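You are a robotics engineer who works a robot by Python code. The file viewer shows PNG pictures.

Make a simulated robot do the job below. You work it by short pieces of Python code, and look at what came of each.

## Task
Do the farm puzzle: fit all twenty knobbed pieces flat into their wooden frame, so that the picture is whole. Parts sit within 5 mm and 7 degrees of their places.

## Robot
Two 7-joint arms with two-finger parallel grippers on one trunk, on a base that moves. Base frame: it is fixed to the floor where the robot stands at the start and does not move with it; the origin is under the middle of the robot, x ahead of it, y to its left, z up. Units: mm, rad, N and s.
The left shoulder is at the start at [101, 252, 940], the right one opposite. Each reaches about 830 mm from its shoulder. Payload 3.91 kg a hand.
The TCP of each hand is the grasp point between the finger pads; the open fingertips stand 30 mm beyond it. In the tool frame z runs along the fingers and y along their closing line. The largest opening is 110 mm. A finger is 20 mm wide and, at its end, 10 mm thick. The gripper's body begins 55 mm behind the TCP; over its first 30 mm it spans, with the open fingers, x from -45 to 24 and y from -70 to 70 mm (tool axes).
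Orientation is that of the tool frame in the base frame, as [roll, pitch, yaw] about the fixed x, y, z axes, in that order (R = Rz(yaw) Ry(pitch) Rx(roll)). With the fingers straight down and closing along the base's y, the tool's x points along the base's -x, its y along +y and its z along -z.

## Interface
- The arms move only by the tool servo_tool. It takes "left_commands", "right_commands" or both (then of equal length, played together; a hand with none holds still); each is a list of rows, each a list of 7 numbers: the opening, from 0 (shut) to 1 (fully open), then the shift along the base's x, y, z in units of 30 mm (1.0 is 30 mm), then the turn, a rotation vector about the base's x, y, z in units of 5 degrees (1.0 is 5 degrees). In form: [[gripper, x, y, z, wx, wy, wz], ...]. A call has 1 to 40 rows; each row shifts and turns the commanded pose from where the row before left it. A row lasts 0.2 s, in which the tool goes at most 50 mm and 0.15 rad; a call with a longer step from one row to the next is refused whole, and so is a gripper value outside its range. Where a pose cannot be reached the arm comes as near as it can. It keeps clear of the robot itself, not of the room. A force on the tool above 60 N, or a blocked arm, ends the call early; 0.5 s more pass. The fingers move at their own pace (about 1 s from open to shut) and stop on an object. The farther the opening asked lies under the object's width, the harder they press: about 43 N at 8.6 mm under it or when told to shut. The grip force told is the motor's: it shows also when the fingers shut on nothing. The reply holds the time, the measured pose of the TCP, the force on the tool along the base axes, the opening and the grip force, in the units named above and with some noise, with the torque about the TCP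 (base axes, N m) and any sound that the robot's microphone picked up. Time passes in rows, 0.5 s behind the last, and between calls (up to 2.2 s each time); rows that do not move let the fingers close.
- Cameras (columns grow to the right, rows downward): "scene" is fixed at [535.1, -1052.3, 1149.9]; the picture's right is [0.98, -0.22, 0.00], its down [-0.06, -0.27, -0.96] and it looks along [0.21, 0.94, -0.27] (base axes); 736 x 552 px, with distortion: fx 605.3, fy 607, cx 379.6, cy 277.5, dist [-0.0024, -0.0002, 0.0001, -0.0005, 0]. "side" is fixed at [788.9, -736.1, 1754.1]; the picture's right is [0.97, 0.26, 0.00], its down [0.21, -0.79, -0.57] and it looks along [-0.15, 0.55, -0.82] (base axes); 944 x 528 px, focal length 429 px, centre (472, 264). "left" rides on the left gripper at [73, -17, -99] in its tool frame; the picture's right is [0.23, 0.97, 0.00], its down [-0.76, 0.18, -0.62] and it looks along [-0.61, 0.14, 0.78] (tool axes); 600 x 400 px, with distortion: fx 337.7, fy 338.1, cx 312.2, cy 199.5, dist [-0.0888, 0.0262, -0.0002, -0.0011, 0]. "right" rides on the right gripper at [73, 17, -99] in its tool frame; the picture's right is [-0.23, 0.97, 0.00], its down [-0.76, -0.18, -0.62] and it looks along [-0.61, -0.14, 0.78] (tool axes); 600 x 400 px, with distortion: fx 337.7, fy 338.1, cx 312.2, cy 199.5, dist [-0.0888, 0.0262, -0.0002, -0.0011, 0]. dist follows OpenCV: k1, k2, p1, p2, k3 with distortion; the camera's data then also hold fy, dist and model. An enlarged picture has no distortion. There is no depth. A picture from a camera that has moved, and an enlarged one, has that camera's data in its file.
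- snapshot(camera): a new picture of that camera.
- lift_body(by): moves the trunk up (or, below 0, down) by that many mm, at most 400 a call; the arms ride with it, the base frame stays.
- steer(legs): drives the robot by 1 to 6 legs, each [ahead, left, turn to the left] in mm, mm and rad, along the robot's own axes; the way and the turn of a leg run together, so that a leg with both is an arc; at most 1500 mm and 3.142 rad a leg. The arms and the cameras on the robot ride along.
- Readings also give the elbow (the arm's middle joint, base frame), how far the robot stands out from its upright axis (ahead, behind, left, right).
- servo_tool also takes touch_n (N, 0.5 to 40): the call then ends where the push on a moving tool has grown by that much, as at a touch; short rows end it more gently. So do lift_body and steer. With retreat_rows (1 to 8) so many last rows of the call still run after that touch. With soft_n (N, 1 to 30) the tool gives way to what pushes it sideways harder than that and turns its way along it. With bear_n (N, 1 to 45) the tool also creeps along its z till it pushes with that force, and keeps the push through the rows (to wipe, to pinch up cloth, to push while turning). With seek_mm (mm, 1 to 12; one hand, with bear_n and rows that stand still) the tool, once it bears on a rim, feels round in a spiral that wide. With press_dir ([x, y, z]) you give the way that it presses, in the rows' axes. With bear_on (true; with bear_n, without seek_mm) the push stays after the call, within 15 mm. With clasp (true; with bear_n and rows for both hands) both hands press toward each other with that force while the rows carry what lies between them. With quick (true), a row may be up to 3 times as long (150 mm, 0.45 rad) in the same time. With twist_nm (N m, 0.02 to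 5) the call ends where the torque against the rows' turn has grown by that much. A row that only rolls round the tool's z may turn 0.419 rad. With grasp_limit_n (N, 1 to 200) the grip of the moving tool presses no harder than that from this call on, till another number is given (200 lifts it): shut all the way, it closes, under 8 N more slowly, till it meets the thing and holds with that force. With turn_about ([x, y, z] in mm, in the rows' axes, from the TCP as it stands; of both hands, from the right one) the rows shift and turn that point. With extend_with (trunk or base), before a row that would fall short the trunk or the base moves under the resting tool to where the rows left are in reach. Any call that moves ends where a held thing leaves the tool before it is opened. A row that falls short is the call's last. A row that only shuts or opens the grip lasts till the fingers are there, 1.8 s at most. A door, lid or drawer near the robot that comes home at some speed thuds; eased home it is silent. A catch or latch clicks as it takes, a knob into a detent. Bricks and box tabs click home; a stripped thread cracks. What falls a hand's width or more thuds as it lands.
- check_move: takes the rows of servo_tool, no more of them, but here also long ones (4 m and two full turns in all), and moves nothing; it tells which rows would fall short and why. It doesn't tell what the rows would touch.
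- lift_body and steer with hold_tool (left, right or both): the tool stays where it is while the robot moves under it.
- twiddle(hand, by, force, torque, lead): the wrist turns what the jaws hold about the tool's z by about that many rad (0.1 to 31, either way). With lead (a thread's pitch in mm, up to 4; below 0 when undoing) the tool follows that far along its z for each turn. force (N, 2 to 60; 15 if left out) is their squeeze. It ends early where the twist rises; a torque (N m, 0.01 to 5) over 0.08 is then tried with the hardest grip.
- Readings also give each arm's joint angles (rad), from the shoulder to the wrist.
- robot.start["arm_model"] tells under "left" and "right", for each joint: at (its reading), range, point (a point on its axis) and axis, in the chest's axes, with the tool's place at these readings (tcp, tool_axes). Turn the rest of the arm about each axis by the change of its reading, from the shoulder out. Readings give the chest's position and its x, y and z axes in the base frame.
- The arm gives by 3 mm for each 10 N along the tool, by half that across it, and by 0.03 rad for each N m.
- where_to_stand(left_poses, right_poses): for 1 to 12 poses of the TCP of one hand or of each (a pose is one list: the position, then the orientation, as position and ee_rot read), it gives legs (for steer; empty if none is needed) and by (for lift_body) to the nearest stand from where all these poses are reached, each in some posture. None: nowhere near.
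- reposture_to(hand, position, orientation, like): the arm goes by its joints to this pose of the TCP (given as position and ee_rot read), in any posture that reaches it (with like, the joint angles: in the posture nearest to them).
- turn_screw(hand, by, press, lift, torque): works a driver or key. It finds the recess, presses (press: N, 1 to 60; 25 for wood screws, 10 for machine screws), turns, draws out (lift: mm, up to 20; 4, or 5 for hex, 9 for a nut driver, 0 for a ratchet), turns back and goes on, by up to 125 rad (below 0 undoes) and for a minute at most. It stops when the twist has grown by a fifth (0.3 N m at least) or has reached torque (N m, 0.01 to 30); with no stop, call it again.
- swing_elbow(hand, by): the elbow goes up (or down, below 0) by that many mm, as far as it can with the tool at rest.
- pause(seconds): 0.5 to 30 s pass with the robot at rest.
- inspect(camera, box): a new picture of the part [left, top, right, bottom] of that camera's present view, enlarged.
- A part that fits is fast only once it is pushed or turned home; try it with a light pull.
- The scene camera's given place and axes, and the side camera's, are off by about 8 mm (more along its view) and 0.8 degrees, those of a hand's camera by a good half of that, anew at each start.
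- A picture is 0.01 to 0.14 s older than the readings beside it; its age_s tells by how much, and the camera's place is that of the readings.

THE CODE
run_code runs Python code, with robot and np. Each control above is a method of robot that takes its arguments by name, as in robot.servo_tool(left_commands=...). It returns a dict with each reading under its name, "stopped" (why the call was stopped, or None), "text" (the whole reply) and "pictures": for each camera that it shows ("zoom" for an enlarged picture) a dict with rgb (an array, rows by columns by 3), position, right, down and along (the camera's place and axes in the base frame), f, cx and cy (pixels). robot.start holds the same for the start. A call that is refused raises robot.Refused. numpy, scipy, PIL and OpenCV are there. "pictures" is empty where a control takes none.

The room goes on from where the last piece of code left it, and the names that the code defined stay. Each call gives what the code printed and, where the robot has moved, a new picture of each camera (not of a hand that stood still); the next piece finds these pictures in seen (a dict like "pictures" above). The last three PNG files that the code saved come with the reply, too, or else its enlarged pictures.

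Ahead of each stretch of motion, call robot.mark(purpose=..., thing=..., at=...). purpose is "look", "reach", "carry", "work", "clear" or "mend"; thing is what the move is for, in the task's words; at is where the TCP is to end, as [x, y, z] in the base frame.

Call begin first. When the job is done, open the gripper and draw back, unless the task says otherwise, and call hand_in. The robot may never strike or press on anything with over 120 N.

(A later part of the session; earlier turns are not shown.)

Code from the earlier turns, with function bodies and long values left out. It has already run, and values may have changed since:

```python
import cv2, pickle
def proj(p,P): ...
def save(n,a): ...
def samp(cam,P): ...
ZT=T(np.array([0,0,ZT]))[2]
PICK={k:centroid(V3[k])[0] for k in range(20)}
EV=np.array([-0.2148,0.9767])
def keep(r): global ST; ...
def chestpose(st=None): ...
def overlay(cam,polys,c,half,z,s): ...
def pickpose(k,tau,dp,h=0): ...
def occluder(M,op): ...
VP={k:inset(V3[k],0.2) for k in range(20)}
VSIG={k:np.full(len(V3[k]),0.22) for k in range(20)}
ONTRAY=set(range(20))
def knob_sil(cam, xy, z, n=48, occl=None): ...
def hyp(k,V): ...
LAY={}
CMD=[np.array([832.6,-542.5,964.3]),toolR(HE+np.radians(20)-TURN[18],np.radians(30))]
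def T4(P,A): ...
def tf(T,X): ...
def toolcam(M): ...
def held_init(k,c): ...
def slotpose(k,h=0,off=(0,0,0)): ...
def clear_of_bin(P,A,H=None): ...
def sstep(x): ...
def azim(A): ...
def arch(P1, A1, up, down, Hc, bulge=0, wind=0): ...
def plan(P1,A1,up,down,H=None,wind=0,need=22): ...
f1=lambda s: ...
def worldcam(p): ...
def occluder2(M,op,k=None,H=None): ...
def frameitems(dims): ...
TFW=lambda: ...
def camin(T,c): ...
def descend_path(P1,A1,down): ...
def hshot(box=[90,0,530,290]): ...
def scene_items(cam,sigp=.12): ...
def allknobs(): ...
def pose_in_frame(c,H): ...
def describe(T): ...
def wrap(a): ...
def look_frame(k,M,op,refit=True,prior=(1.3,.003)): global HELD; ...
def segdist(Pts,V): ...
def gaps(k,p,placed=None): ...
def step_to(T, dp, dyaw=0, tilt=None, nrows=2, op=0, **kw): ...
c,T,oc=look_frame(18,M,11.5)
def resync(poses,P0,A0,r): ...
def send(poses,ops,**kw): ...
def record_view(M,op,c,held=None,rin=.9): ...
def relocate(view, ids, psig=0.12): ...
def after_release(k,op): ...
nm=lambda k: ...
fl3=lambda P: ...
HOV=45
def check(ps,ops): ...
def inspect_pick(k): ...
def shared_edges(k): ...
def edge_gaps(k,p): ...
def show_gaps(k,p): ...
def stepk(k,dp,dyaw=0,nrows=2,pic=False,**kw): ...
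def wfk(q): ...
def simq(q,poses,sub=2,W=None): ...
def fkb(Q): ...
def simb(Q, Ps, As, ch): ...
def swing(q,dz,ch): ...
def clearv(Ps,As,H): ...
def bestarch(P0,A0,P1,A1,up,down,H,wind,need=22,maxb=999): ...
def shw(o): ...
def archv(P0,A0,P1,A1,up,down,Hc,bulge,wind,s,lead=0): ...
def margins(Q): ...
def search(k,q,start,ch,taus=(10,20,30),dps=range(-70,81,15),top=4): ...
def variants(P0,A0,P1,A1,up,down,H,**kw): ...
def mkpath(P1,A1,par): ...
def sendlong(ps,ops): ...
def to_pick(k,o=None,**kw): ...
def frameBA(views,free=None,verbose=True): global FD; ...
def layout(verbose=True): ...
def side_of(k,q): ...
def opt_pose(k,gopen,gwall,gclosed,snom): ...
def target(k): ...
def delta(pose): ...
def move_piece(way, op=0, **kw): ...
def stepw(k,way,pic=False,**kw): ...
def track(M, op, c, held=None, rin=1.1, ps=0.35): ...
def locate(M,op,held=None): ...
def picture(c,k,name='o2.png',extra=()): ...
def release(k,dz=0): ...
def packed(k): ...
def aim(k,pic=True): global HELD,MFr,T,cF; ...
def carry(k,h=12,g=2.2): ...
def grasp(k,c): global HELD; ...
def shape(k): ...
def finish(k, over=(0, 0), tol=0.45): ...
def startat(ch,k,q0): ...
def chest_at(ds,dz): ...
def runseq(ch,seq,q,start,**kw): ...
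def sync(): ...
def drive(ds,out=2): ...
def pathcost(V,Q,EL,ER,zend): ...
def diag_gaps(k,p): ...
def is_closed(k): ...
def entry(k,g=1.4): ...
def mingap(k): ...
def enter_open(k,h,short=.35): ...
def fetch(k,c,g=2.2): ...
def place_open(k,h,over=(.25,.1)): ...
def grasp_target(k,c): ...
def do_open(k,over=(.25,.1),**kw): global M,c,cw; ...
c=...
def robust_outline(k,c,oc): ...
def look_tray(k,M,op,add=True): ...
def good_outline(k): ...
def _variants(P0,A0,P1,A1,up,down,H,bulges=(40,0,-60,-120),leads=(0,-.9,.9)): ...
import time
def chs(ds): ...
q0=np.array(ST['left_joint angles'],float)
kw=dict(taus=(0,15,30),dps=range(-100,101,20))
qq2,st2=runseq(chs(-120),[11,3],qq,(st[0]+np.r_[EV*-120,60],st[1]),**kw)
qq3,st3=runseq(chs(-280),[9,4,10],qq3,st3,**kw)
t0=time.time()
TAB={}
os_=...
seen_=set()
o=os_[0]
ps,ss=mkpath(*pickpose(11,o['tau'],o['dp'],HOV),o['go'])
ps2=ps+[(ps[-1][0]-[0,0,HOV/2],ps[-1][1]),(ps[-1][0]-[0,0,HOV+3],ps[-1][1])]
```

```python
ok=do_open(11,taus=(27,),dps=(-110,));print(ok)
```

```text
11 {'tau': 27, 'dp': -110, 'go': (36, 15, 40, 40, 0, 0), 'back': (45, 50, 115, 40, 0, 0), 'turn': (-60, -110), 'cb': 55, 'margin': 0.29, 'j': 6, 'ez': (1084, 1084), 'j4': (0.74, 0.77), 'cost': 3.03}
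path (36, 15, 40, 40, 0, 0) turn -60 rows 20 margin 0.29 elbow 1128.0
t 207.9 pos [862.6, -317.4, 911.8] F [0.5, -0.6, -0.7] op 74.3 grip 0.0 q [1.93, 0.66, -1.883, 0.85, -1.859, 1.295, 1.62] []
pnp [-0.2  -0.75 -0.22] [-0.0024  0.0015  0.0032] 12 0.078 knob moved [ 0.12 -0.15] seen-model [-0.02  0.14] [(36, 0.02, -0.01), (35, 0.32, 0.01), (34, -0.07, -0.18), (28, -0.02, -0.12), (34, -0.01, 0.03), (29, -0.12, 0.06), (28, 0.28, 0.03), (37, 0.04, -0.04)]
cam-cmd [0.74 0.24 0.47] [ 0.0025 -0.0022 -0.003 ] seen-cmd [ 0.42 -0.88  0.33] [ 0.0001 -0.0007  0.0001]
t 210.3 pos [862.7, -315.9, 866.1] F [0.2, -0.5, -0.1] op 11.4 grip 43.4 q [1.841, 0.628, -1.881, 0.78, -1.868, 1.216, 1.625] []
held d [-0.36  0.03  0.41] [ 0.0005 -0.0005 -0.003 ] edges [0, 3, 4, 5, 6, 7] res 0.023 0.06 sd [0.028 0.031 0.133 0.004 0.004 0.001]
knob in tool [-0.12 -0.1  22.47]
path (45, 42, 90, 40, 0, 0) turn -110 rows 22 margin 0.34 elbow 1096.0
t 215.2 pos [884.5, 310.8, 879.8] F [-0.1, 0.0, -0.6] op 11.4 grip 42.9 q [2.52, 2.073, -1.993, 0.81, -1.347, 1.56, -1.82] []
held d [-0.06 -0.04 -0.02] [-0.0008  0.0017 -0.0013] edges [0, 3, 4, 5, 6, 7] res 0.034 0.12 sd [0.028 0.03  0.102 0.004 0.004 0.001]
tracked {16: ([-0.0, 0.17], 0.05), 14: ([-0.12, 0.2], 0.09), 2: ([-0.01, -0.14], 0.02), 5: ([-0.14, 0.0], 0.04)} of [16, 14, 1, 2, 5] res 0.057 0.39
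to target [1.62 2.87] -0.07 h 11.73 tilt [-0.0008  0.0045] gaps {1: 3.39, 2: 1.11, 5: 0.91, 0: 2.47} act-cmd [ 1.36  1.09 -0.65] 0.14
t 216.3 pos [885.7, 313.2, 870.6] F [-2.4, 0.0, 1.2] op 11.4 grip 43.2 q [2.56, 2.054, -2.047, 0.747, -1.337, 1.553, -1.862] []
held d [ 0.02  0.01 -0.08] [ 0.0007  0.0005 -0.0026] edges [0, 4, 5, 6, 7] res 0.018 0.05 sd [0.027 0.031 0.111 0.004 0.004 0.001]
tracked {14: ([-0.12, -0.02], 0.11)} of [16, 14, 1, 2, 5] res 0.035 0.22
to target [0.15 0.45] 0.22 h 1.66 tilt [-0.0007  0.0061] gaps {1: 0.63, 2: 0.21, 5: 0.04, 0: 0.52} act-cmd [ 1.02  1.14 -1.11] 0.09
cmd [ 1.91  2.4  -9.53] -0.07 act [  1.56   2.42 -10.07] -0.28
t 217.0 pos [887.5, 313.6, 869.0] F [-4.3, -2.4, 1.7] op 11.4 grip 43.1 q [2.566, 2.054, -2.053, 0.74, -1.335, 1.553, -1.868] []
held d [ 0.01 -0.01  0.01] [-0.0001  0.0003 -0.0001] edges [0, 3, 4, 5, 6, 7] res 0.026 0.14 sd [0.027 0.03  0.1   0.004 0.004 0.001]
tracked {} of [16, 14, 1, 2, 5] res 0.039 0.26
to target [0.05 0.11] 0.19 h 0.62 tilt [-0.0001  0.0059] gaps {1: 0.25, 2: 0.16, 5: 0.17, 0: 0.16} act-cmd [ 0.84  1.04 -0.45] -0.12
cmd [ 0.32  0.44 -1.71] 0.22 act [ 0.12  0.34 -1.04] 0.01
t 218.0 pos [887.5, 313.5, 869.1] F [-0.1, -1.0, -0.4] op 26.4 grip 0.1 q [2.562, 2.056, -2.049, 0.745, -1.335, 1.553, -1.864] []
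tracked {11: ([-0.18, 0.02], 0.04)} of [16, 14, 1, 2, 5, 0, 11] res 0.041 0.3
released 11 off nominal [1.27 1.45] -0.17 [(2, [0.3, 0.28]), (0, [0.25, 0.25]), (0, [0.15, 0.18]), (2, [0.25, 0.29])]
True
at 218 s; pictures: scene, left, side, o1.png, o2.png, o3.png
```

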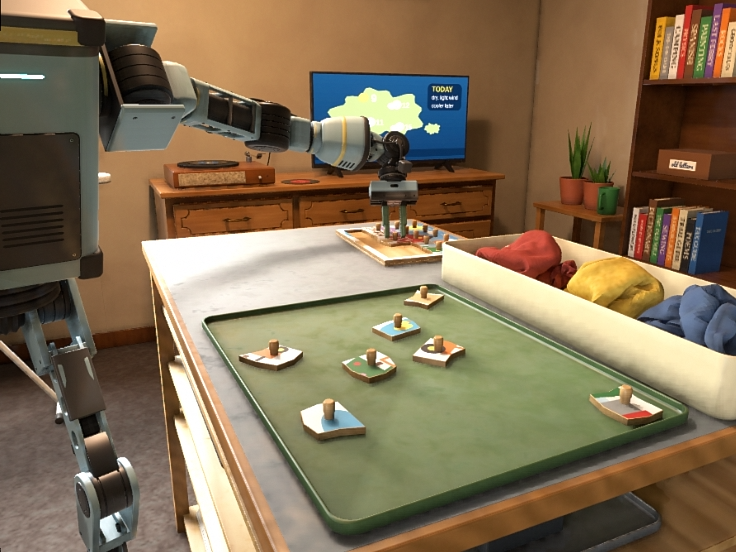

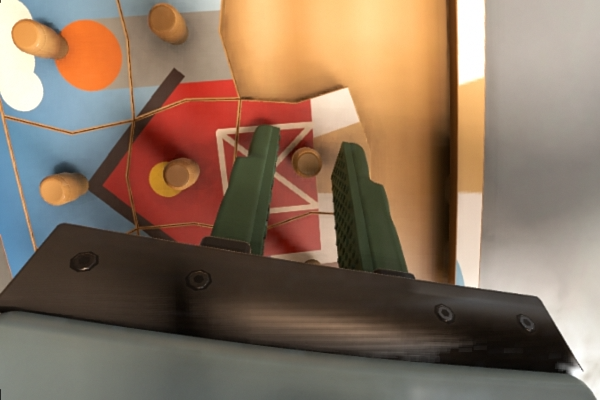

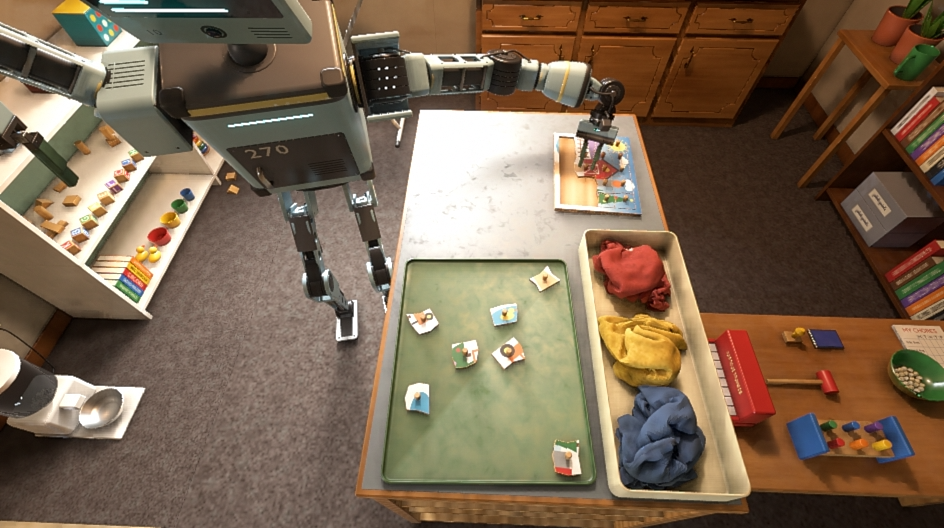

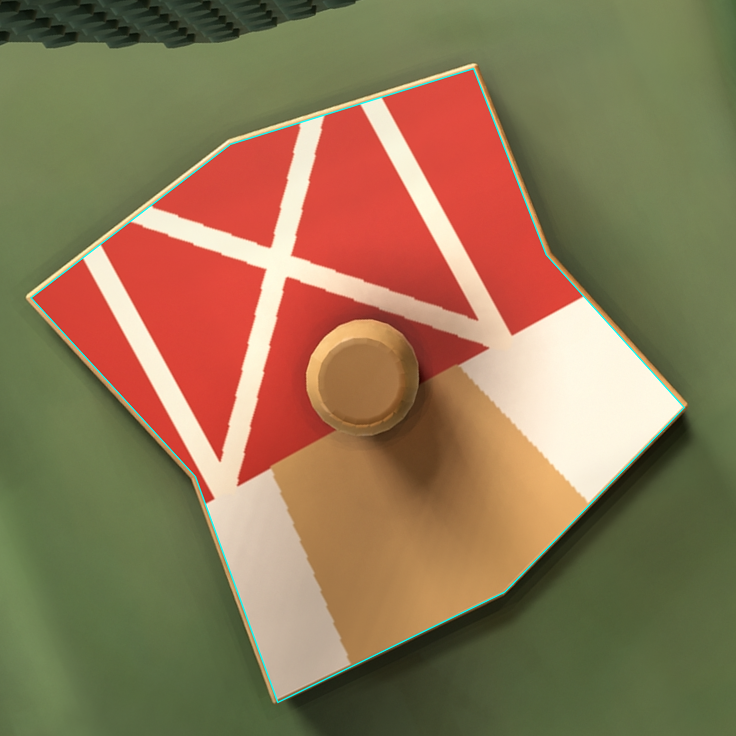

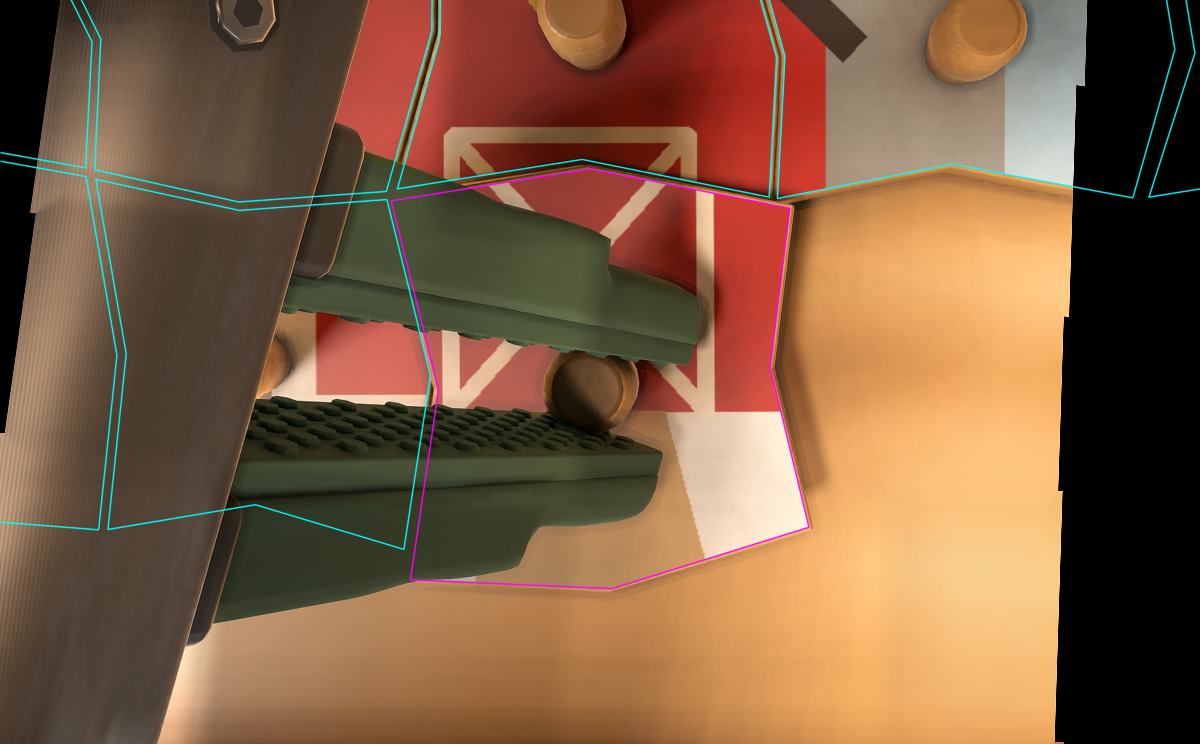

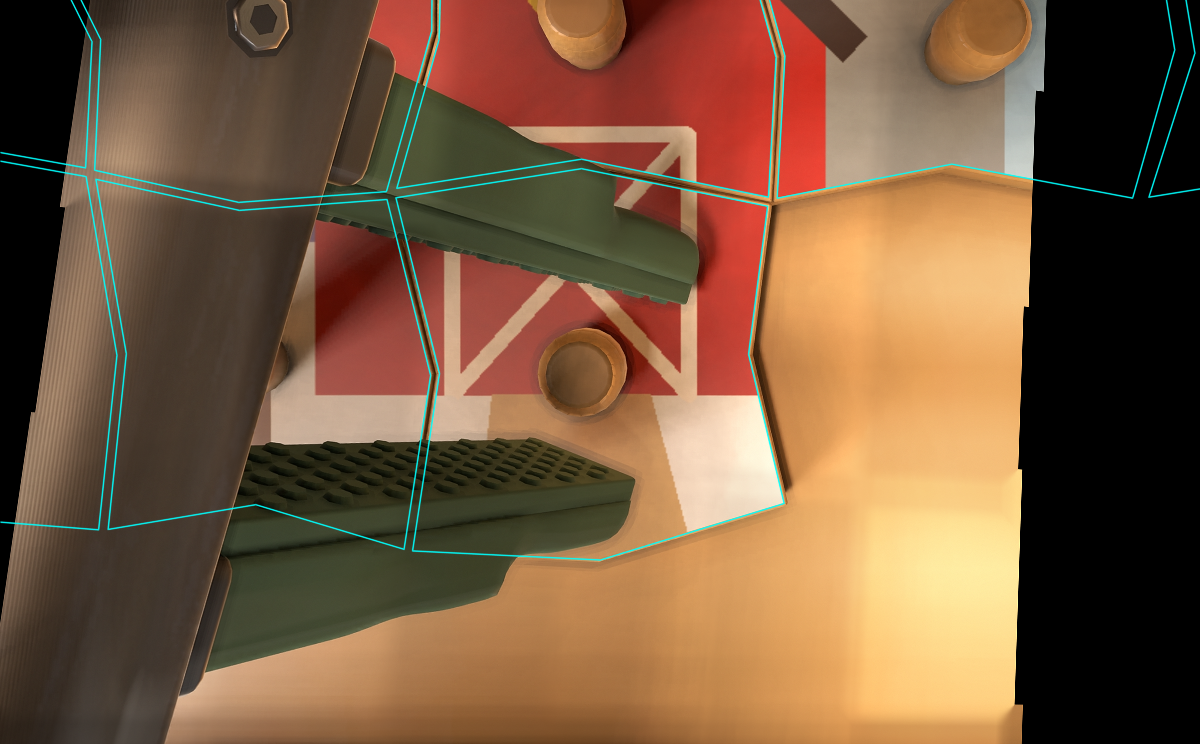

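```python
save('o1.png',overlay(c,[(VP[11],ZT,(0,255,255))],(VP[11][1]+VP[11][2])/2,(20,20),ZT,22))
print(VP[11]-PICK[11])
t0=time.time();ch0=chestpose();q0=np.array(ST['left_joint angles'],float)
o=search(19,q0,(CMD[0]+np.r_[EV*-280,0],CMD[1].copy()),chs(-280),taus=(0,5),dps=[-15,0,15,150,165,180,195],top=30)
seen_=set()
for x in o:
    if (x['tau'],x['dp']) in seen_: continue
    seen_.add((x['tau'],x['dp']));print(shw(x))
for kk in(6,3,9):
    x=search(kk,q0,(CMD[0].copy(),CMD[1].copy()),ch0,top=1,**kw);print(kk,shw(x[0]))
print(time.time()-t0)
```

```text
[[-17.17930276  27.9708003 ]
 [-42.11936452   8.77176631]
 [-21.58444292 -13.55407745]
 [-11.27385517 -41.80696574]
 [ 17.06898291 -28.02669423]
 [ 39.53241897  -4.95398438]
 [ 22.29849103  14.13540529]
 [ 13.19868822  37.42615428]]
{'tau': 0, 'dp': 165, 'go': (36, 15, 15, 40, 0, 0), 'back': (45, 50, 90, 40, 1, -0.9), 'turn': (93, 181), 'cb': 26, 'margin': -0.01, 'j': 6, 'ez': (1065, 1073), 'j4': (0.69, 0.6), 'cost': 10.61}
{'tau': 0, 'dp': 150, 'go': (36, 15, 15, 40, 0, 0), 'back': (45, 50, 90, 40, 1, -0.9), 'turn': (78, 181), 'cb': 21, 'margin': -0.02, 'j': 6, 'ez': (1062, 1073), 'j4': (0.69, 0.6), 'cost': 11.24}
{'tau': 0, 'dp': 180, 'go': (36, 15, 15, 40, 0, 0), 'back': (45, 50, 90, 40, 1, -0.9), 'turn': (108, 181), 'cb': 26, 'margin': -0.01, 'j': 6, 'ez': (1066, 1074), 'j4': (0.69, 0.6), 'cost': 11.33}
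{'tau': 0, 'dp': 0, 'go': (36, 15, 15, 40, 0, 0), 'back': (45, 50, 90, 40, 1, -0.9), 'turn': (-72, 181), 'cb': 28, 'margin': -0.11, 'j': 6, 'ez': (1043, 1065), 'j4': (0.69, 0.6), 'cost': 15.7}
{'tau': 0, 'dp': 15, 'go': (36, 15, 15, 40, 0, 0), 'back': (45, 50, 90, 40, 1, -0.9), 'turn': (-57, 181), 'cb': 20, 'margin': -0.11, 'j': 6, 'ez': (1043, 1066), 'j4': (0.69, 0.6), 'cost': 16.0}
{'tau': 0, 'dp': -15, 'go': (36, 15, 15, 40, 0, 0), 'back': (45, 50, 90, 40, 1, -0.9), 'turn': (-87, 181), 'cb': 17, 'margin': -0.11, 'j': 6, 'ez': (1043, 1066), 'j4': (0.69, 0.6), 'cost': 16.15}
{'tau': 0, 'dp': 195, 'go': (36, 15, 15, 40, 0, 0), 'back': (45, 50, 90, 40, 0, 0), 'turn': (123, -179), 'cb': 26, 'margin': -0.09, 'j': 7, 'ez': (1095, 1101), 'j4': (0.69, 0.6), 'cost': 16.71}
6 {'tau': 30, 'dp': -100, 'go': (36, 15, 65, -60, 0, 0), 'back': (45, 50, 115, -120, 0, 0), 'turn': (117, -108), 'cb': 156, 'margin': 0.23, 'j': 2, 'ez': (1070, 1070), 'j4': (1.57, 0.75), 'cost': 2.75}
3 {'tau': 30, 'dp': -100, 'go': (36, 15, 90, -60, 0, 0), 'back': (45, 50, 15, 40, 0, 0.9), 'turn': (137, -127), 'cb': 40, 'margin': 0.22, 'j': 2, 'ez': (1098, 1128), 'j4': (1.58, 1.22), 'cost': 2.51}
9 {'tau': 30, 'dp': 0, 'go': (36, 15, 90, -60, 0, -0.9), 'back': (45, 50, 15, 40, 0, 0), 'turn': (-53, 163), 'cb': 138, 'margin': 0.24, 'j': 3, 'ez': (1061, 1061), 'j4': (0.96, 1.77), 'cost': 2.16}
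21.128164052963257
at 218 s; pictures: o1.png
```

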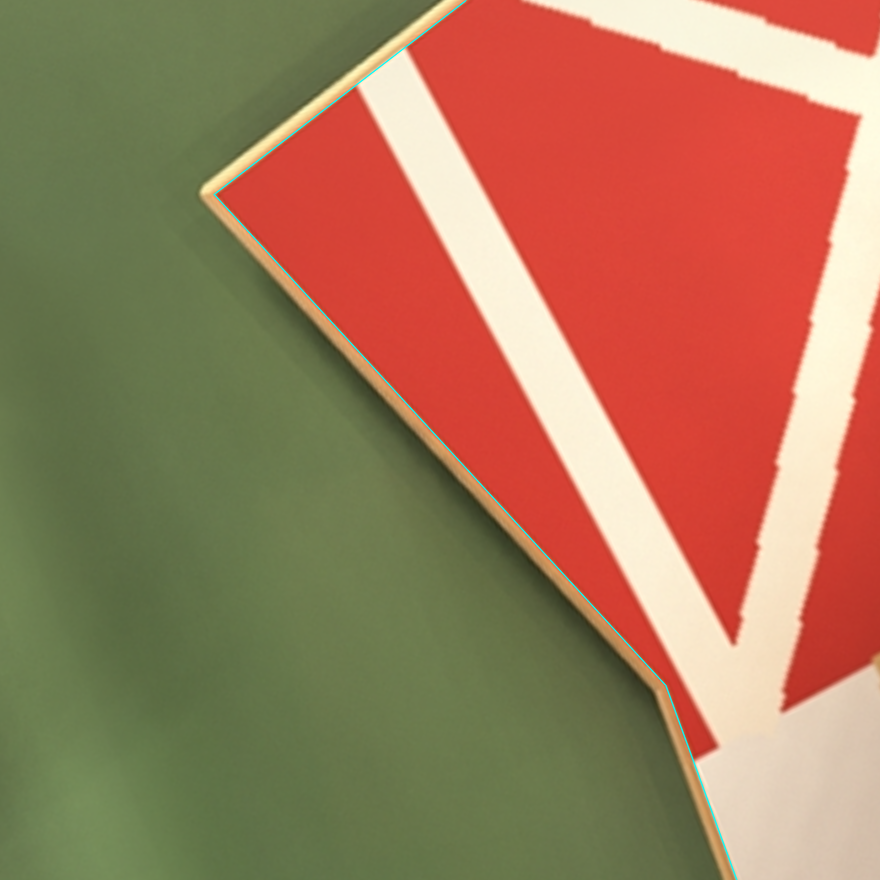

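```python
save('o1.png',overlay(c,[(VP[11],ZT,(0,255,255))],(VP[11][3]+VP[11][4])/2,(20,20),ZT,22))
GR={6:dict(taus=(0,15,30),dps=range(-120,-39,20)),12:dict(taus=(15,30),dps=range(0,121,20)),3:dict(taus=(15,30),dps=[-120,-100,-80,80,100,120]),9:dict(taus=(20,30),dps=range(-40,101,20)),
    4:dict(taus=(20,30),dps=range(-40,101,20)),10:dict(taus=(30,),dps=range(-60,81,20)),19:dict(taus=(0,),dps=[0,165,180])}
PRE={6:[],12:[6],3:[12],19:[],9:[19],4:[3,19],10:[4,9]}
def srch(k,q,st,n=2):
    p=PICK[k].copy()
    if k==19: PICK[k]=p+EV*280
    try: os_=search(k,q,st,ch0,top=60,**GR[k])
    finally: PICK[k]=p
    out=[];s_=set()
    for o in os_:
        key=(o['tau'],o['dp']//40,np.sign(o['turn'][0]),np.sign(o['turn'][1]))
        if key in s_: continue
        s_.add(key);out.append(o)
    return out[:n]
def expand(beam,W=4):
    nb=[]
    for cost,seq,q,st in beam:
        done=[k for k,_ in seq]
        for k in GR:
            if k in done or k not in ONTRAY or any(p not in done and p in ONTRAY for p in PRE[k]): continue
            for o in srch(k,q,st): nb.append((cost+o['cost']-BASE[k],seq+[(k,o)],o['q'],o['end']))
    nb.sort(key=lambda b:b[0]);return nb[:W]
BASE={6:2.7,12:2.5,3:2.2,9:2.3,4:2.3,10:1.6,19:3.5}
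t0=time.time();beam=[(0,[],q0,(CMD[0].copy(),CMD[1].copy()))]
for lv in range(4):
    beam=expand(beam,5);print(lv,round(time.time()-t0),[(round(b[0],1),[k for k,_ in b[1]]) for b in beam])
for k,o in beam[0][1]: print(k,shw(o))
```

```text
0 5 [(0.0, [19]), (0.1, [6]), (0.1, [6]), (0.8, [19])]
1 29 [(0.0, [19, 6]), (0.0, [19, 9]), (0.0, [19, 9]), (0.1, [19, 6]), (0.2, [6, 19])]
2 57 [(-0.0, [19, 9, 6]), (0.0, [19, 9, 6]), (0.0, [6, 19, 9]), (0.0, [6, 19, 9]), (0.0, [6, 19, 12])]
3 76 [(0.0, [6, 19, 9, 12]), (0.1, [6, 19, 9, 12]), (0.2, [6, 19, 12, 3]), (0.2, [6, 19, 12, 9]), (0.2, [6, 19, 12, 9])]
6 {'tau': 15, 'dp': -100, 'go': (36, 15, 65, -60, 0, 0), 'back': (45, 50, 65, -60, 0, 0), 'turn': (117, -108), 'cb': 149, 'margin': 0.19, 'j': 2, 'ez': (1090, 1090), 'j4': (1.53, 1.07), 'cost': 2.79}
19 {'tau': 0, 'dp': 0, 'go': (36, 15, 90, 0, 0, 0), 'back': (45, 50, 90, 40, 1, 0), 'turn': (-81, 181), 'cb': 28, 'margin': 0.21, 'j': 2, 'ez': (1098, 1126), 'j4': (0.69, 1.26), 'cost': 3.6}
9 {'tau': 30, 'dp': 40, 'go': (36, 15, 15, 40, 0, 0), 'back': (45, 50, 15, 40, 0, 0), 'turn': (-123, 163), 'cb': 156, 'margin': 0.24, 'j': 4, 'ez': (1124, 1127), 'j4': (1.42, 1.62), 'cost': 2.12}
12 {'tau': 30, 'dp': 60, 'go': (36, 15, 65, 0, 0, 0), 'back': (45, 50, 15, -60, 0, 0), 'turn': (-151, 171), 'cb': 263, 'margin': 0.21, 'j': 2, 'ez': (1069, 1069), 'j4': (1.18, 1.72), 'cost': 2.54}
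at 218 s; pictures: o1.png
```

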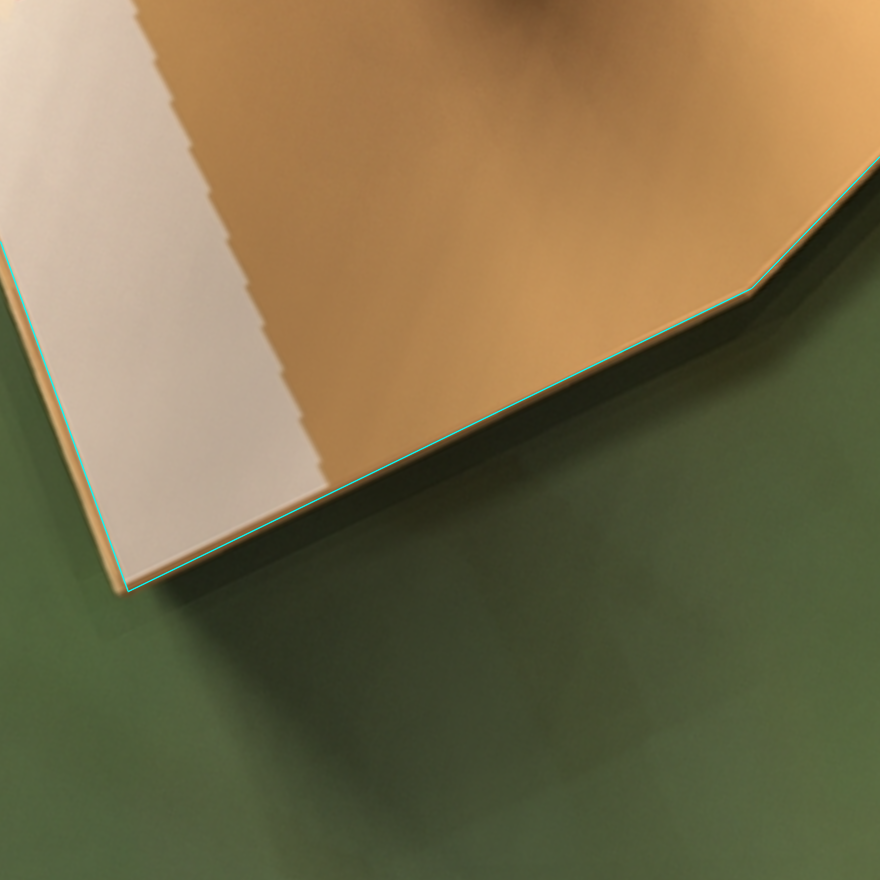

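```python
V=VP[11];tg=(V[4]-V[3])/np.linalg.norm(V[4]-V[3]);nn=np.array([tg[1],-tg[0]])
ln=[(V[j],V[(j+1)%8]-V[j]) for j in range(8)];a_,b_=V[3]-.3*nn,V[4]-.17*nn;ln[3]=(a_,b_-a_)
VP[11]=np.array([ln[j-1][0]+np.linalg.solve(np.c_[ln[j-1][1],-ln[j][1]],ln[j][0]-ln[j-1][0])[0]*ln[j-1][1] for j in range(8)]);layout()
t0=time.time()
for lv in range(3):
    beam=expand(beam,5);print(lv,round(time.time()-t0),[(round(b[0],1),[k for k,_ in b[1]]) for b in beam])
for k,o in beam[0][1]: print(k,shw(o))
for kk in(6,12,3): print(kk,is_closed(kk),(entry(kk,1.8)-LAY['PO'][kk]).round(2),show_gaps(kk,entry(kk,1.8)),(target(kk)-LAY['PO'][kk]).round(2),show_gaps(kk,target(kk)))
```

```text
layout W,H,inset [211.797 299.336   1.013] bias -0.02 rms 0.72
0 13 [(-0.2, [6, 19, 12, 3, 4]), (-0.2, [6, 19, 12, 3, 4]), (-0.1, [6, 19, 12, 3, 9]), (-0.0, [6, 19, 12, 3, 9]), (0.1, [6, 19, 12, 9, 3])]
1 33 [(-0.3, [6, 19, 12, 3, 4, 9]), (-0.3, [6, 19, 12, 3, 4, 9]), (-0.3, [6, 19, 12, 9, 3, 4]), (-0.3, [6, 19, 12, 3, 9, 4]), (-0.2, [6, 19, 12, 3, 9, 4])]
2 41 [(-0.4, [6, 19, 12, 9, 3, 4, 10]), (-0.4, [6, 19, 12, 3, 4, 9, 10]), (-0.4, [6, 19, 12, 3, 4, 9, 10]), (-0.4, [6, 19, 12, 3, 4, 9, 10]), (-0.3, [6, 19, 12, 3, 4, 9, 10])]
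6 {'tau': 15, 'dp': -100, 'go': (36, 15, 65, -60, 0, 0), 'back': (45, 50, 65, -60, 0, 0), 'turn': (117, -108), 'cb': 149, 'margin': 0.19, 'j': 2, 'ez': (1090, 1090), 'j4': (1.53, 1.07), 'cost': 2.79}
19 {'tau': 0, 'dp': 0, 'go': (36, 15, 90, 0, 0, 0), 'back': (45, 50, 90, 40, 1, 0), 'turn': (-81, 181), 'cb': 28, 'margin': 0.21, 'j': 2, 'ez': (1098, 1126), 'j4': (0.69, 1.26), 'cost': 3.6}
12 {'tau': 30, 'dp': 60, 'go': (36, 15, 15, 0, 0, 0), 'back': (45, 50, 15, -60, 0, 0), 'turn': (-111, 171), 'cb': 263, 'margin': 0.24, 'j': 2, 'ez': (1091, 1091), 'j4': (1.18, 1.72), 'cost': 2.36}
9 {'tau': 30, 'dp': 20, 'go': (36, 15, 90, -120, -1, 0), 'back': (45, 50, 15, 40, 0, 0), 'turn': (-203, 163), 'cb': 140, 'margin': 0.24, 'j': 2, 'ez': (1096, 1121), 'j4': (1.22, 1.72), 'cost': 2.5}
3 {'tau': 30, 'dp': -100, 'go': (36, 15, 40, 40, 0, 0), 'back': (45, 50, 15, 40, 0, 0.9), 'turn': (7, -127), 'cb': 40, 'margin': 0.19, 'j': 2, 'ez': (1102, 1102), 'j4': (1.58, 1.22), 'cost': 2.09}
4 {'tau': 30, 'dp': 20, 'go': (36, 15, 15, 0, 0, 0), 'back': (45, 50, 15, -60, 0, 0), 'turn': (-24, 144), 'cb': 251, 'margin': 0.2, 'j': 2, 'ez': (1110, 1114), 'j4': (1.93, 1.93), 'cost': 1.87}
10 {'tau': 30, 'dp': 20, 'go': (36, 15, 15, 0, 0, 0.9), 'back': (45, 50, 15, 40, 0, 0.9), 'turn': (-47, 47), 'cb': 134, 'margin': 0.31, 'j': 2, 'ez': (1118, 1118), 'j4': (1.36, 1.94), 'cost': 1.46}
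6 (True, False) [ 0.98 -1.65 -0.  ] [(8, [1.42, 1.28]), ('left', [1.76, 2.37]), ('near', [1.15, 0.8]), (8, [1.1, 0.97])] [ 1.02  0.15 -0.  ] [(8, [1.17, 0.92]), ('left', [0.03, 0.49]), ('near', [1.29, 0.77]), (8, [1.31, 1.08])]
12 (True, False) [0.81 1.46 0.  ] [(0, [1.37, 1.45]), (0, [1.37, 1.34]), ('near', [1.47, 1.08])] [0.71 0.8  0.  ] [(0, [1.27, 1.35]), (0, [1.58, 1.55]), ('near', [1.38, 0.98])]
3 (True, False) [ 0.9 -0.2  0. ] [(11, [1.08, 1.21]), ('near', [1.07, 1.03]), (11, [1.51, 1.28])] [ 0.82  1.21 -0.  ] [(11, [1.24, 1.35]), ('near', [1.0, 0.95]), (11, [1.18, 0.95])]
at 218 s; pictures: none, as the robot has not moved
```

```python
SEQ=beam[0][1]
ok=to_pick(6,SEQ[0][1])
if ok:
    M,c=inspect_pick(6);print(good_outline(6))
```

```text
6 {'tau': 15, 'dp': -100, 'go': (36, 15, 65, -60, 0, 0), 'back': (45, 50, 65, -60, 0, 0), 'turn': (117, -108), 'cb': 149, 'margin': 0.19, 'j': 2, 'ez': (1090, 1090), 'j4': (1.53, 1.07), 'cost': 2.79}
path (36, 15, 65, -60, 0, 0) turn 117 rows 20 margin 0.41 elbow 1094.0
t 222.4 pos [741.2, -243.0, 913.5] F [0.5, 0.2, 0.3] op 73.7 grip 0.1 q [2.03, 0.977, -1.908, 1.576, -1.777, 1.417, 2.093] []
pnp [-0.38 -0.02  0.47] [ 0.0005 -0.0019  0.0002] 12 0.138 knob moved [-0.03  0.04] seen-model [0.26 0.22] [(39, -0.11, 0.03), (53, -0.0, 0.52), (64, -0.44, 0.02), (10, 0.0, 0.0), (0, 0.0, 0.0), (38, -0.11, 0.02)]
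cam-cmd [0.92 1.97 1.42] [ 0.0017 -0.0038 -0.0036] seen-cmd [0.78 2.01 1.8 ] [ 0.0022 -0.0058 -0.0034]
False
at 222 s; pictures: scene, left, side, o1.png
```

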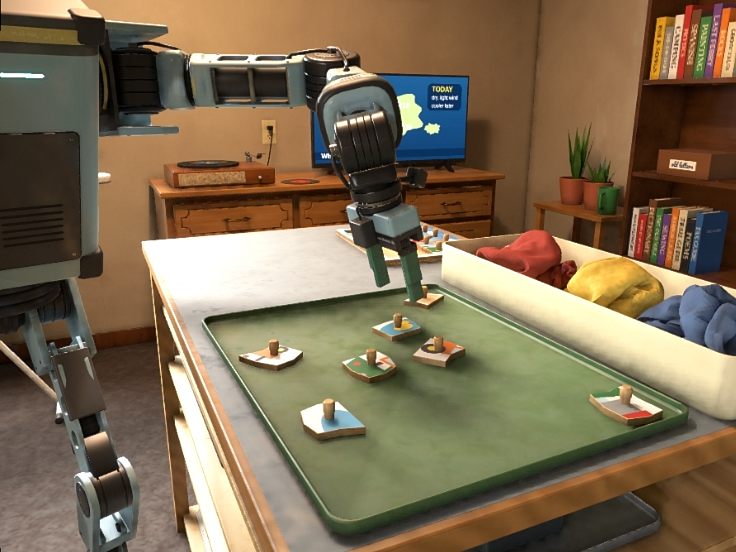

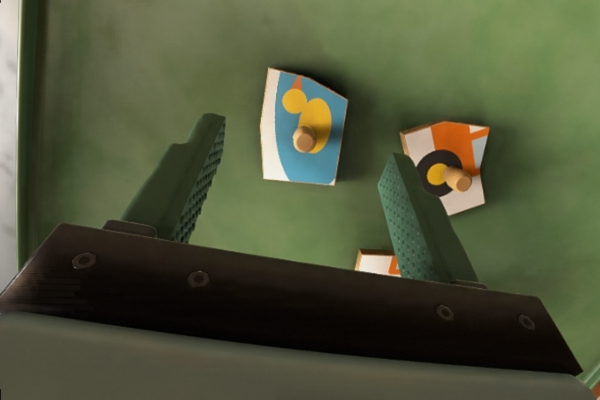

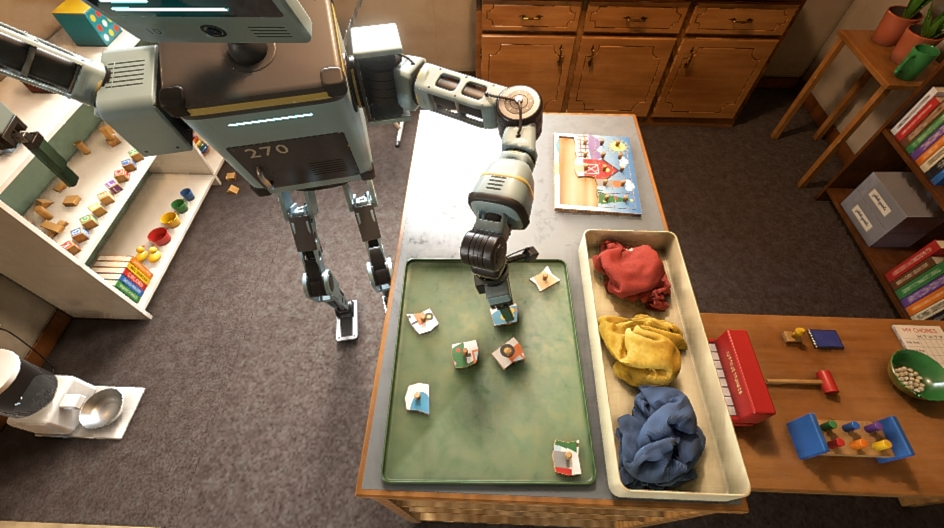

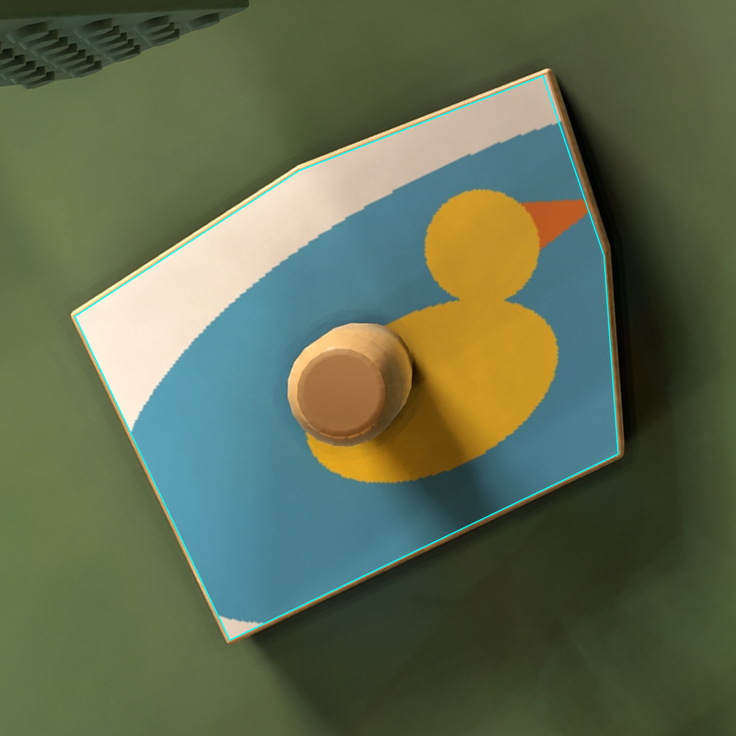

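```python
print(VP[6]-PICK[6],VSIG[6])
save('o1.png',overlay(c,[(VP[6],ZT,(0,255,255))],VP[6][4],(28,28),ZT,20))
```

```text
[[ -8.55910367  24.67707242]
 [-36.64021391   6.44784127]
 [-17.26938477 -34.01509816]
 [ 31.25786529 -10.75274078]
 [ 29.48897314  14.0429623 ]
 [ 21.86464305  36.52815135]] [0.05 0.05 0.05 0.22 0.22 0.05]
at 222 s; pictures: o1.png
```

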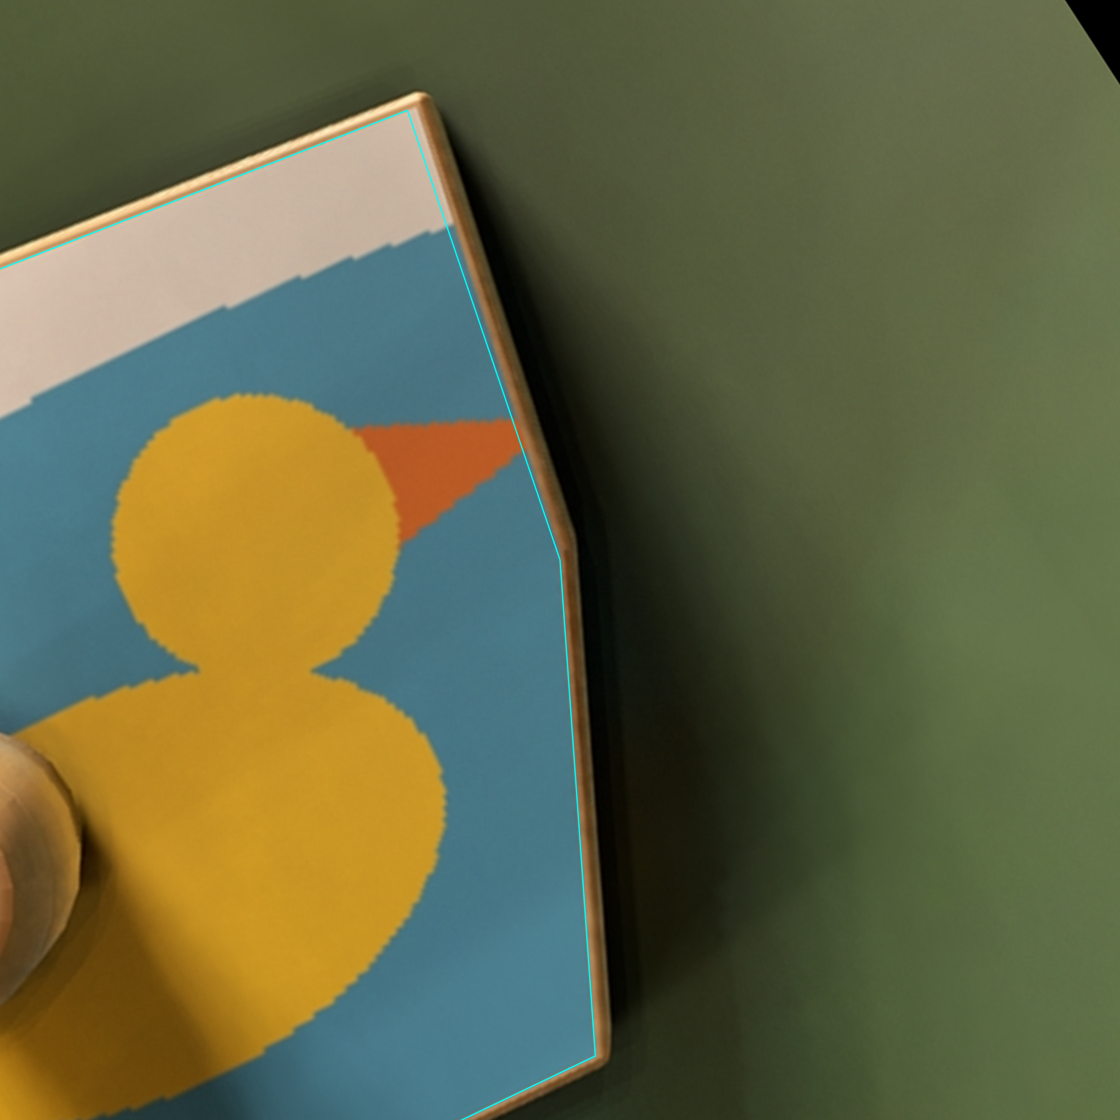

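```python
oc=occluder(M,ST['left_opening']); V=VP[6]
for i in(3,4):
    A_,B_=np.r_[V[i],ZT],np.r_[V[i+1],ZT];P0=A_+np.linspace(0,1,10)[:,None]*(B_-A_);uv=proj(c,P0);print(uv.round().tolist(),oc(uv),c['rgb'].shape,samp(c,P0)[1])
```

```text
[[1881.0, 541.0], [1860.0, 529.0], [1839.0, 517.0], [1817.0, 505.0], [1796.0, 492.0], [1774.0, 480.0], [1753.0, 467.0], [1731.0, 455.0], [1709.0, 442.0], [1686.0, 430.0]] [False False False False False False False False False False] (1575, 3264, 3) [ True  True  True  True  True  True  True  True  True  True]
[[1686.0, 430.0], [1663.0, 424.0], [1639.0, 418.0], [1615.0, 411.0], [1591.0, 405.0], [1567.0, 399.0], [1543.0, 393.0], [1519.0, 387.0], [1495.0, 380.0], [1470.0, 374.0]] [False False False False False False False False False False] (1575, 3264, 3) [ True  True  True  True  True  True  True  True  True  True]
at 222 s; pictures: none, as the robot has not moved
```

```python
def samp(cam,P):
    uv=proj(cam,P); sh=uv.shape[:-1]; uv=uv.reshape(-1,2).astype(np.float32)
    n=len(uv); m=int(np.ceil(n/1000))*1000
    uu=np.zeros((m,2),np.float32); uu[:n]=uv; uu=uu.reshape(-1,1000,2)
    if '_f' not in cam: cam['_f']=cam['rgb'].astype(np.float32)
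    key=id(cam['rgb'])
    if _VAL.get('rgb') is not cam['rgb']:
        z=(cam['rgb'].max(2)==0).astype(np.uint8);nl,lb=cv2.connectedComponents(z,connectivity=4)
        bad=np.zeros(nl,bool);bad[np.unique(np.r_[lb[0],lb[-1],lb[:,0],lb[:,-1]])]=True;bad[0]=False
        _VAL['rgb']=cam['rgb'];_VAL['ok']=cv2.erode((~bad[lb]).astype(np.uint8),np.ones((5,5),np.uint8))>0
    v=cv2.remap(cam['_f'],uu[...,0],uu[...,1],cv2.INTER_CUBIC,borderValue=0).reshape(-1,3)[:n]
    H,W=cam['rgb'].shape[:2];ui=np.clip(np.nan_to_num(np.round(uv)),0,[W-1,H-1]).astype(int)
    ok=(uv[:,0]>3)&(uv[:,0]<W-4)&(uv[:,1]>3)&(uv[:,1]<H-4)&_VAL['ok'][ui[:,1],ui[:,0]]
    return v.reshape(sh+(3,)),ok.reshape(sh)
_VAL={}
V,sg,rep=robust_outline(6,c,oc);print(rep,sg);VP[6]=V;VSIG[6]=sg;cen=hyp(6,V)['e8'];kx,_q=knob_sil(c,cen,ZT);print((cen-PICK[6]).round(2),(kx-cen).round(2));PICK[6]=cen
layout();save('o1.png',overlay(c,[(VP[6],ZT,(0,255,255))],PICK[6],(44,44),ZT,12))
kk=6;print((entry(kk,1.8)-LAY['PO'][kk]).round(2),show_gaps(kk,entry(kk,1.8)),(target(kk)-LAY['PO'][kk]).round(2),show_gaps(kk,target(kk)))
```

```text
[(39, -0.0, 0.0), (53, 0.0, 0.0), (64, -0.0, 0.0), (28, 0.0, -0.0), (26, 0.29, 0.18), (38, 0.0, -0.0)] [0.05 0.05 0.05 0.05 0.05 0.05]
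[0.05 0.08] [0.18 0.14]
layout W,H,inset [211.796 299.334   1.011] bias -0.01 rms 0.7
[ 0.84 -1.43 -0.  ] [(8, [1.72, 1.77]), ('left', [1.79, 1.79]), ('near', [1.15, 1.17]), (8, [1.22, 1.3])] [ 0.79  0.23 -0.  ] [(8, [1.56, 1.62]), ('left', [0.12, 0.13]), ('near', [1.09, 1.13]), (8, [1.39, 1.48])]
at 222 s; pictures: o1.png
```

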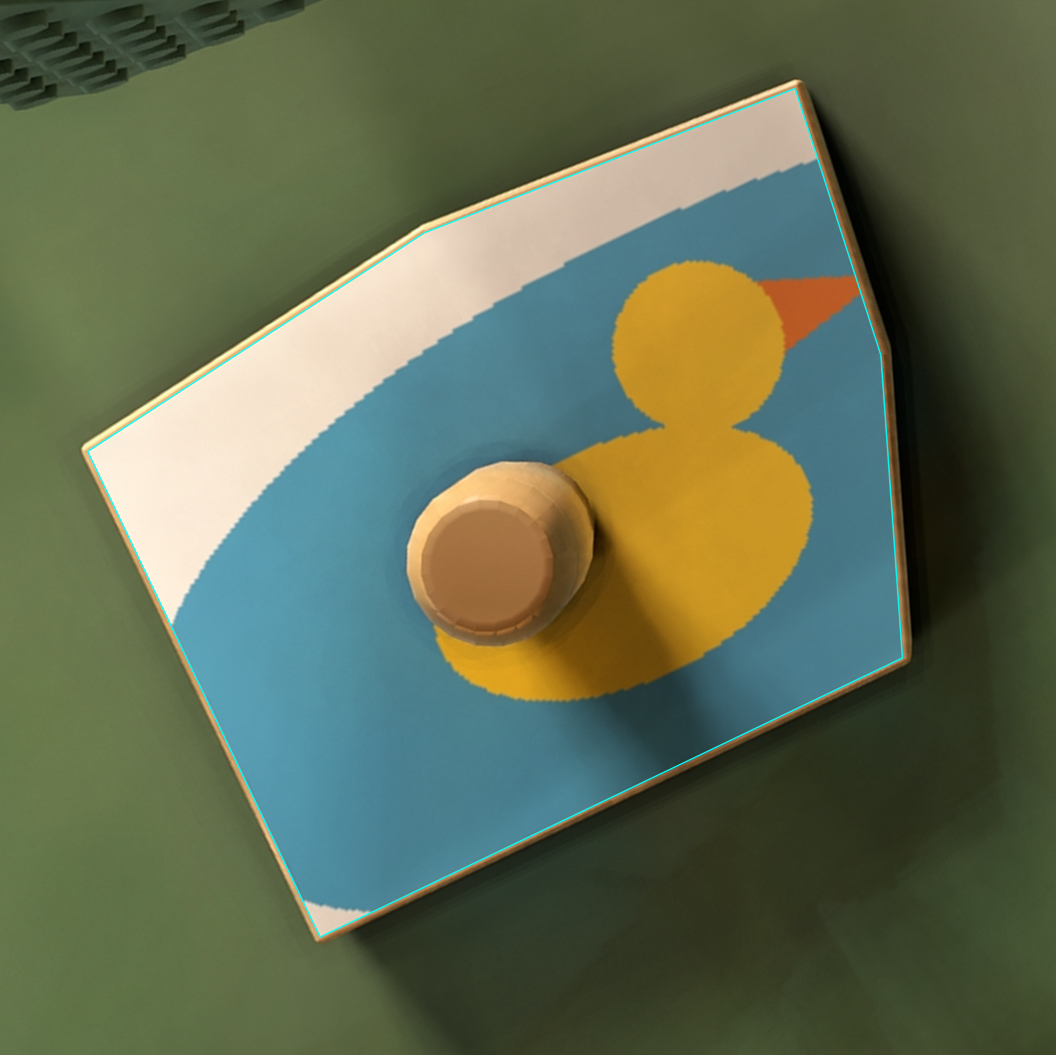

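```python
def report(k,g=1.6):
    print('now',show_gaps(k,describe(T)[0][[0,1,3]]));e=entry(k,g);d=delta(e);print('entry',d[:2].round(2),np.degrees(d[2]).round(2),show_gaps(k,e))
out=fetch(6,c,g=1.9);report(6)
```

```text
t 224.7 pos [739.9, -244.8, 867.9] F [0.1, -1.0, 0.3] op 11.5 grip 43.3 q [1.957, 0.937, -1.943, 1.522, -1.798, 1.325, 2.107] []
held d [ 0.69  0.09 -1.51] [ 0.0009 -0.0028  0.0017] edges [0, 1, 2, 3, 4, 5] res 0.02 0.05 sd [0.026 0.03  0.123 0.004 0.003 0.001]
knob in tool [ 0.21  0.14 24.63]
path (45, 42, 65, -60, 0, 0) turn -107 rows 22 margin 0.2 elbow 1095.0
t 229.7 pos [816.8, 419.2, 884.3] F [0.0, 1.1, -0.1] op 11.5 grip 43.3 q [2.321, 2.347, -1.778, 1.077, -1.546, 1.522, -1.676] []
held d [-0.01  0.02  0.01] [ 0.0004 -0.0008  0.0014] edges [0, 1, 2, 3, 4, 5] res 0.008 0.02 sd [0.025 0.03  0.094 0.004 0.003 0.001]
tracked {18: ([0.19, 0.17], 0.1), 17: ([0.15, 0.14], -0.02), 1: ([0.22, 0.12], 0.01), 0: ([0.17, 0.13], 0.01)} of [18, 17, 13, 1, 8, 0] res 0.06 0.37
to target [-2.16  1.51] -0.08 h 11.76 tilt [-0.0033  0.005 ] gaps {'near': 3.2, 'left': 1.6, 8: -0.93, 0: -0.78} act-cmd [ 2.38  1.52 -0.65] 0.02
now [(8, [-0.38, -0.26]), ('left', [1.6, 1.67]), ('near', [3.21, 3.31]), (8, [-0.93, -0.78])]
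entry [-2.07  0.05] -0.09 [(8, [1.67, 1.74]), ('left', [1.59, 1.59]), ('near', [1.18, 1.21]), (8, [1.19, 1.3])]
at 230 s; pictures: scene, left, side, o2.png
```

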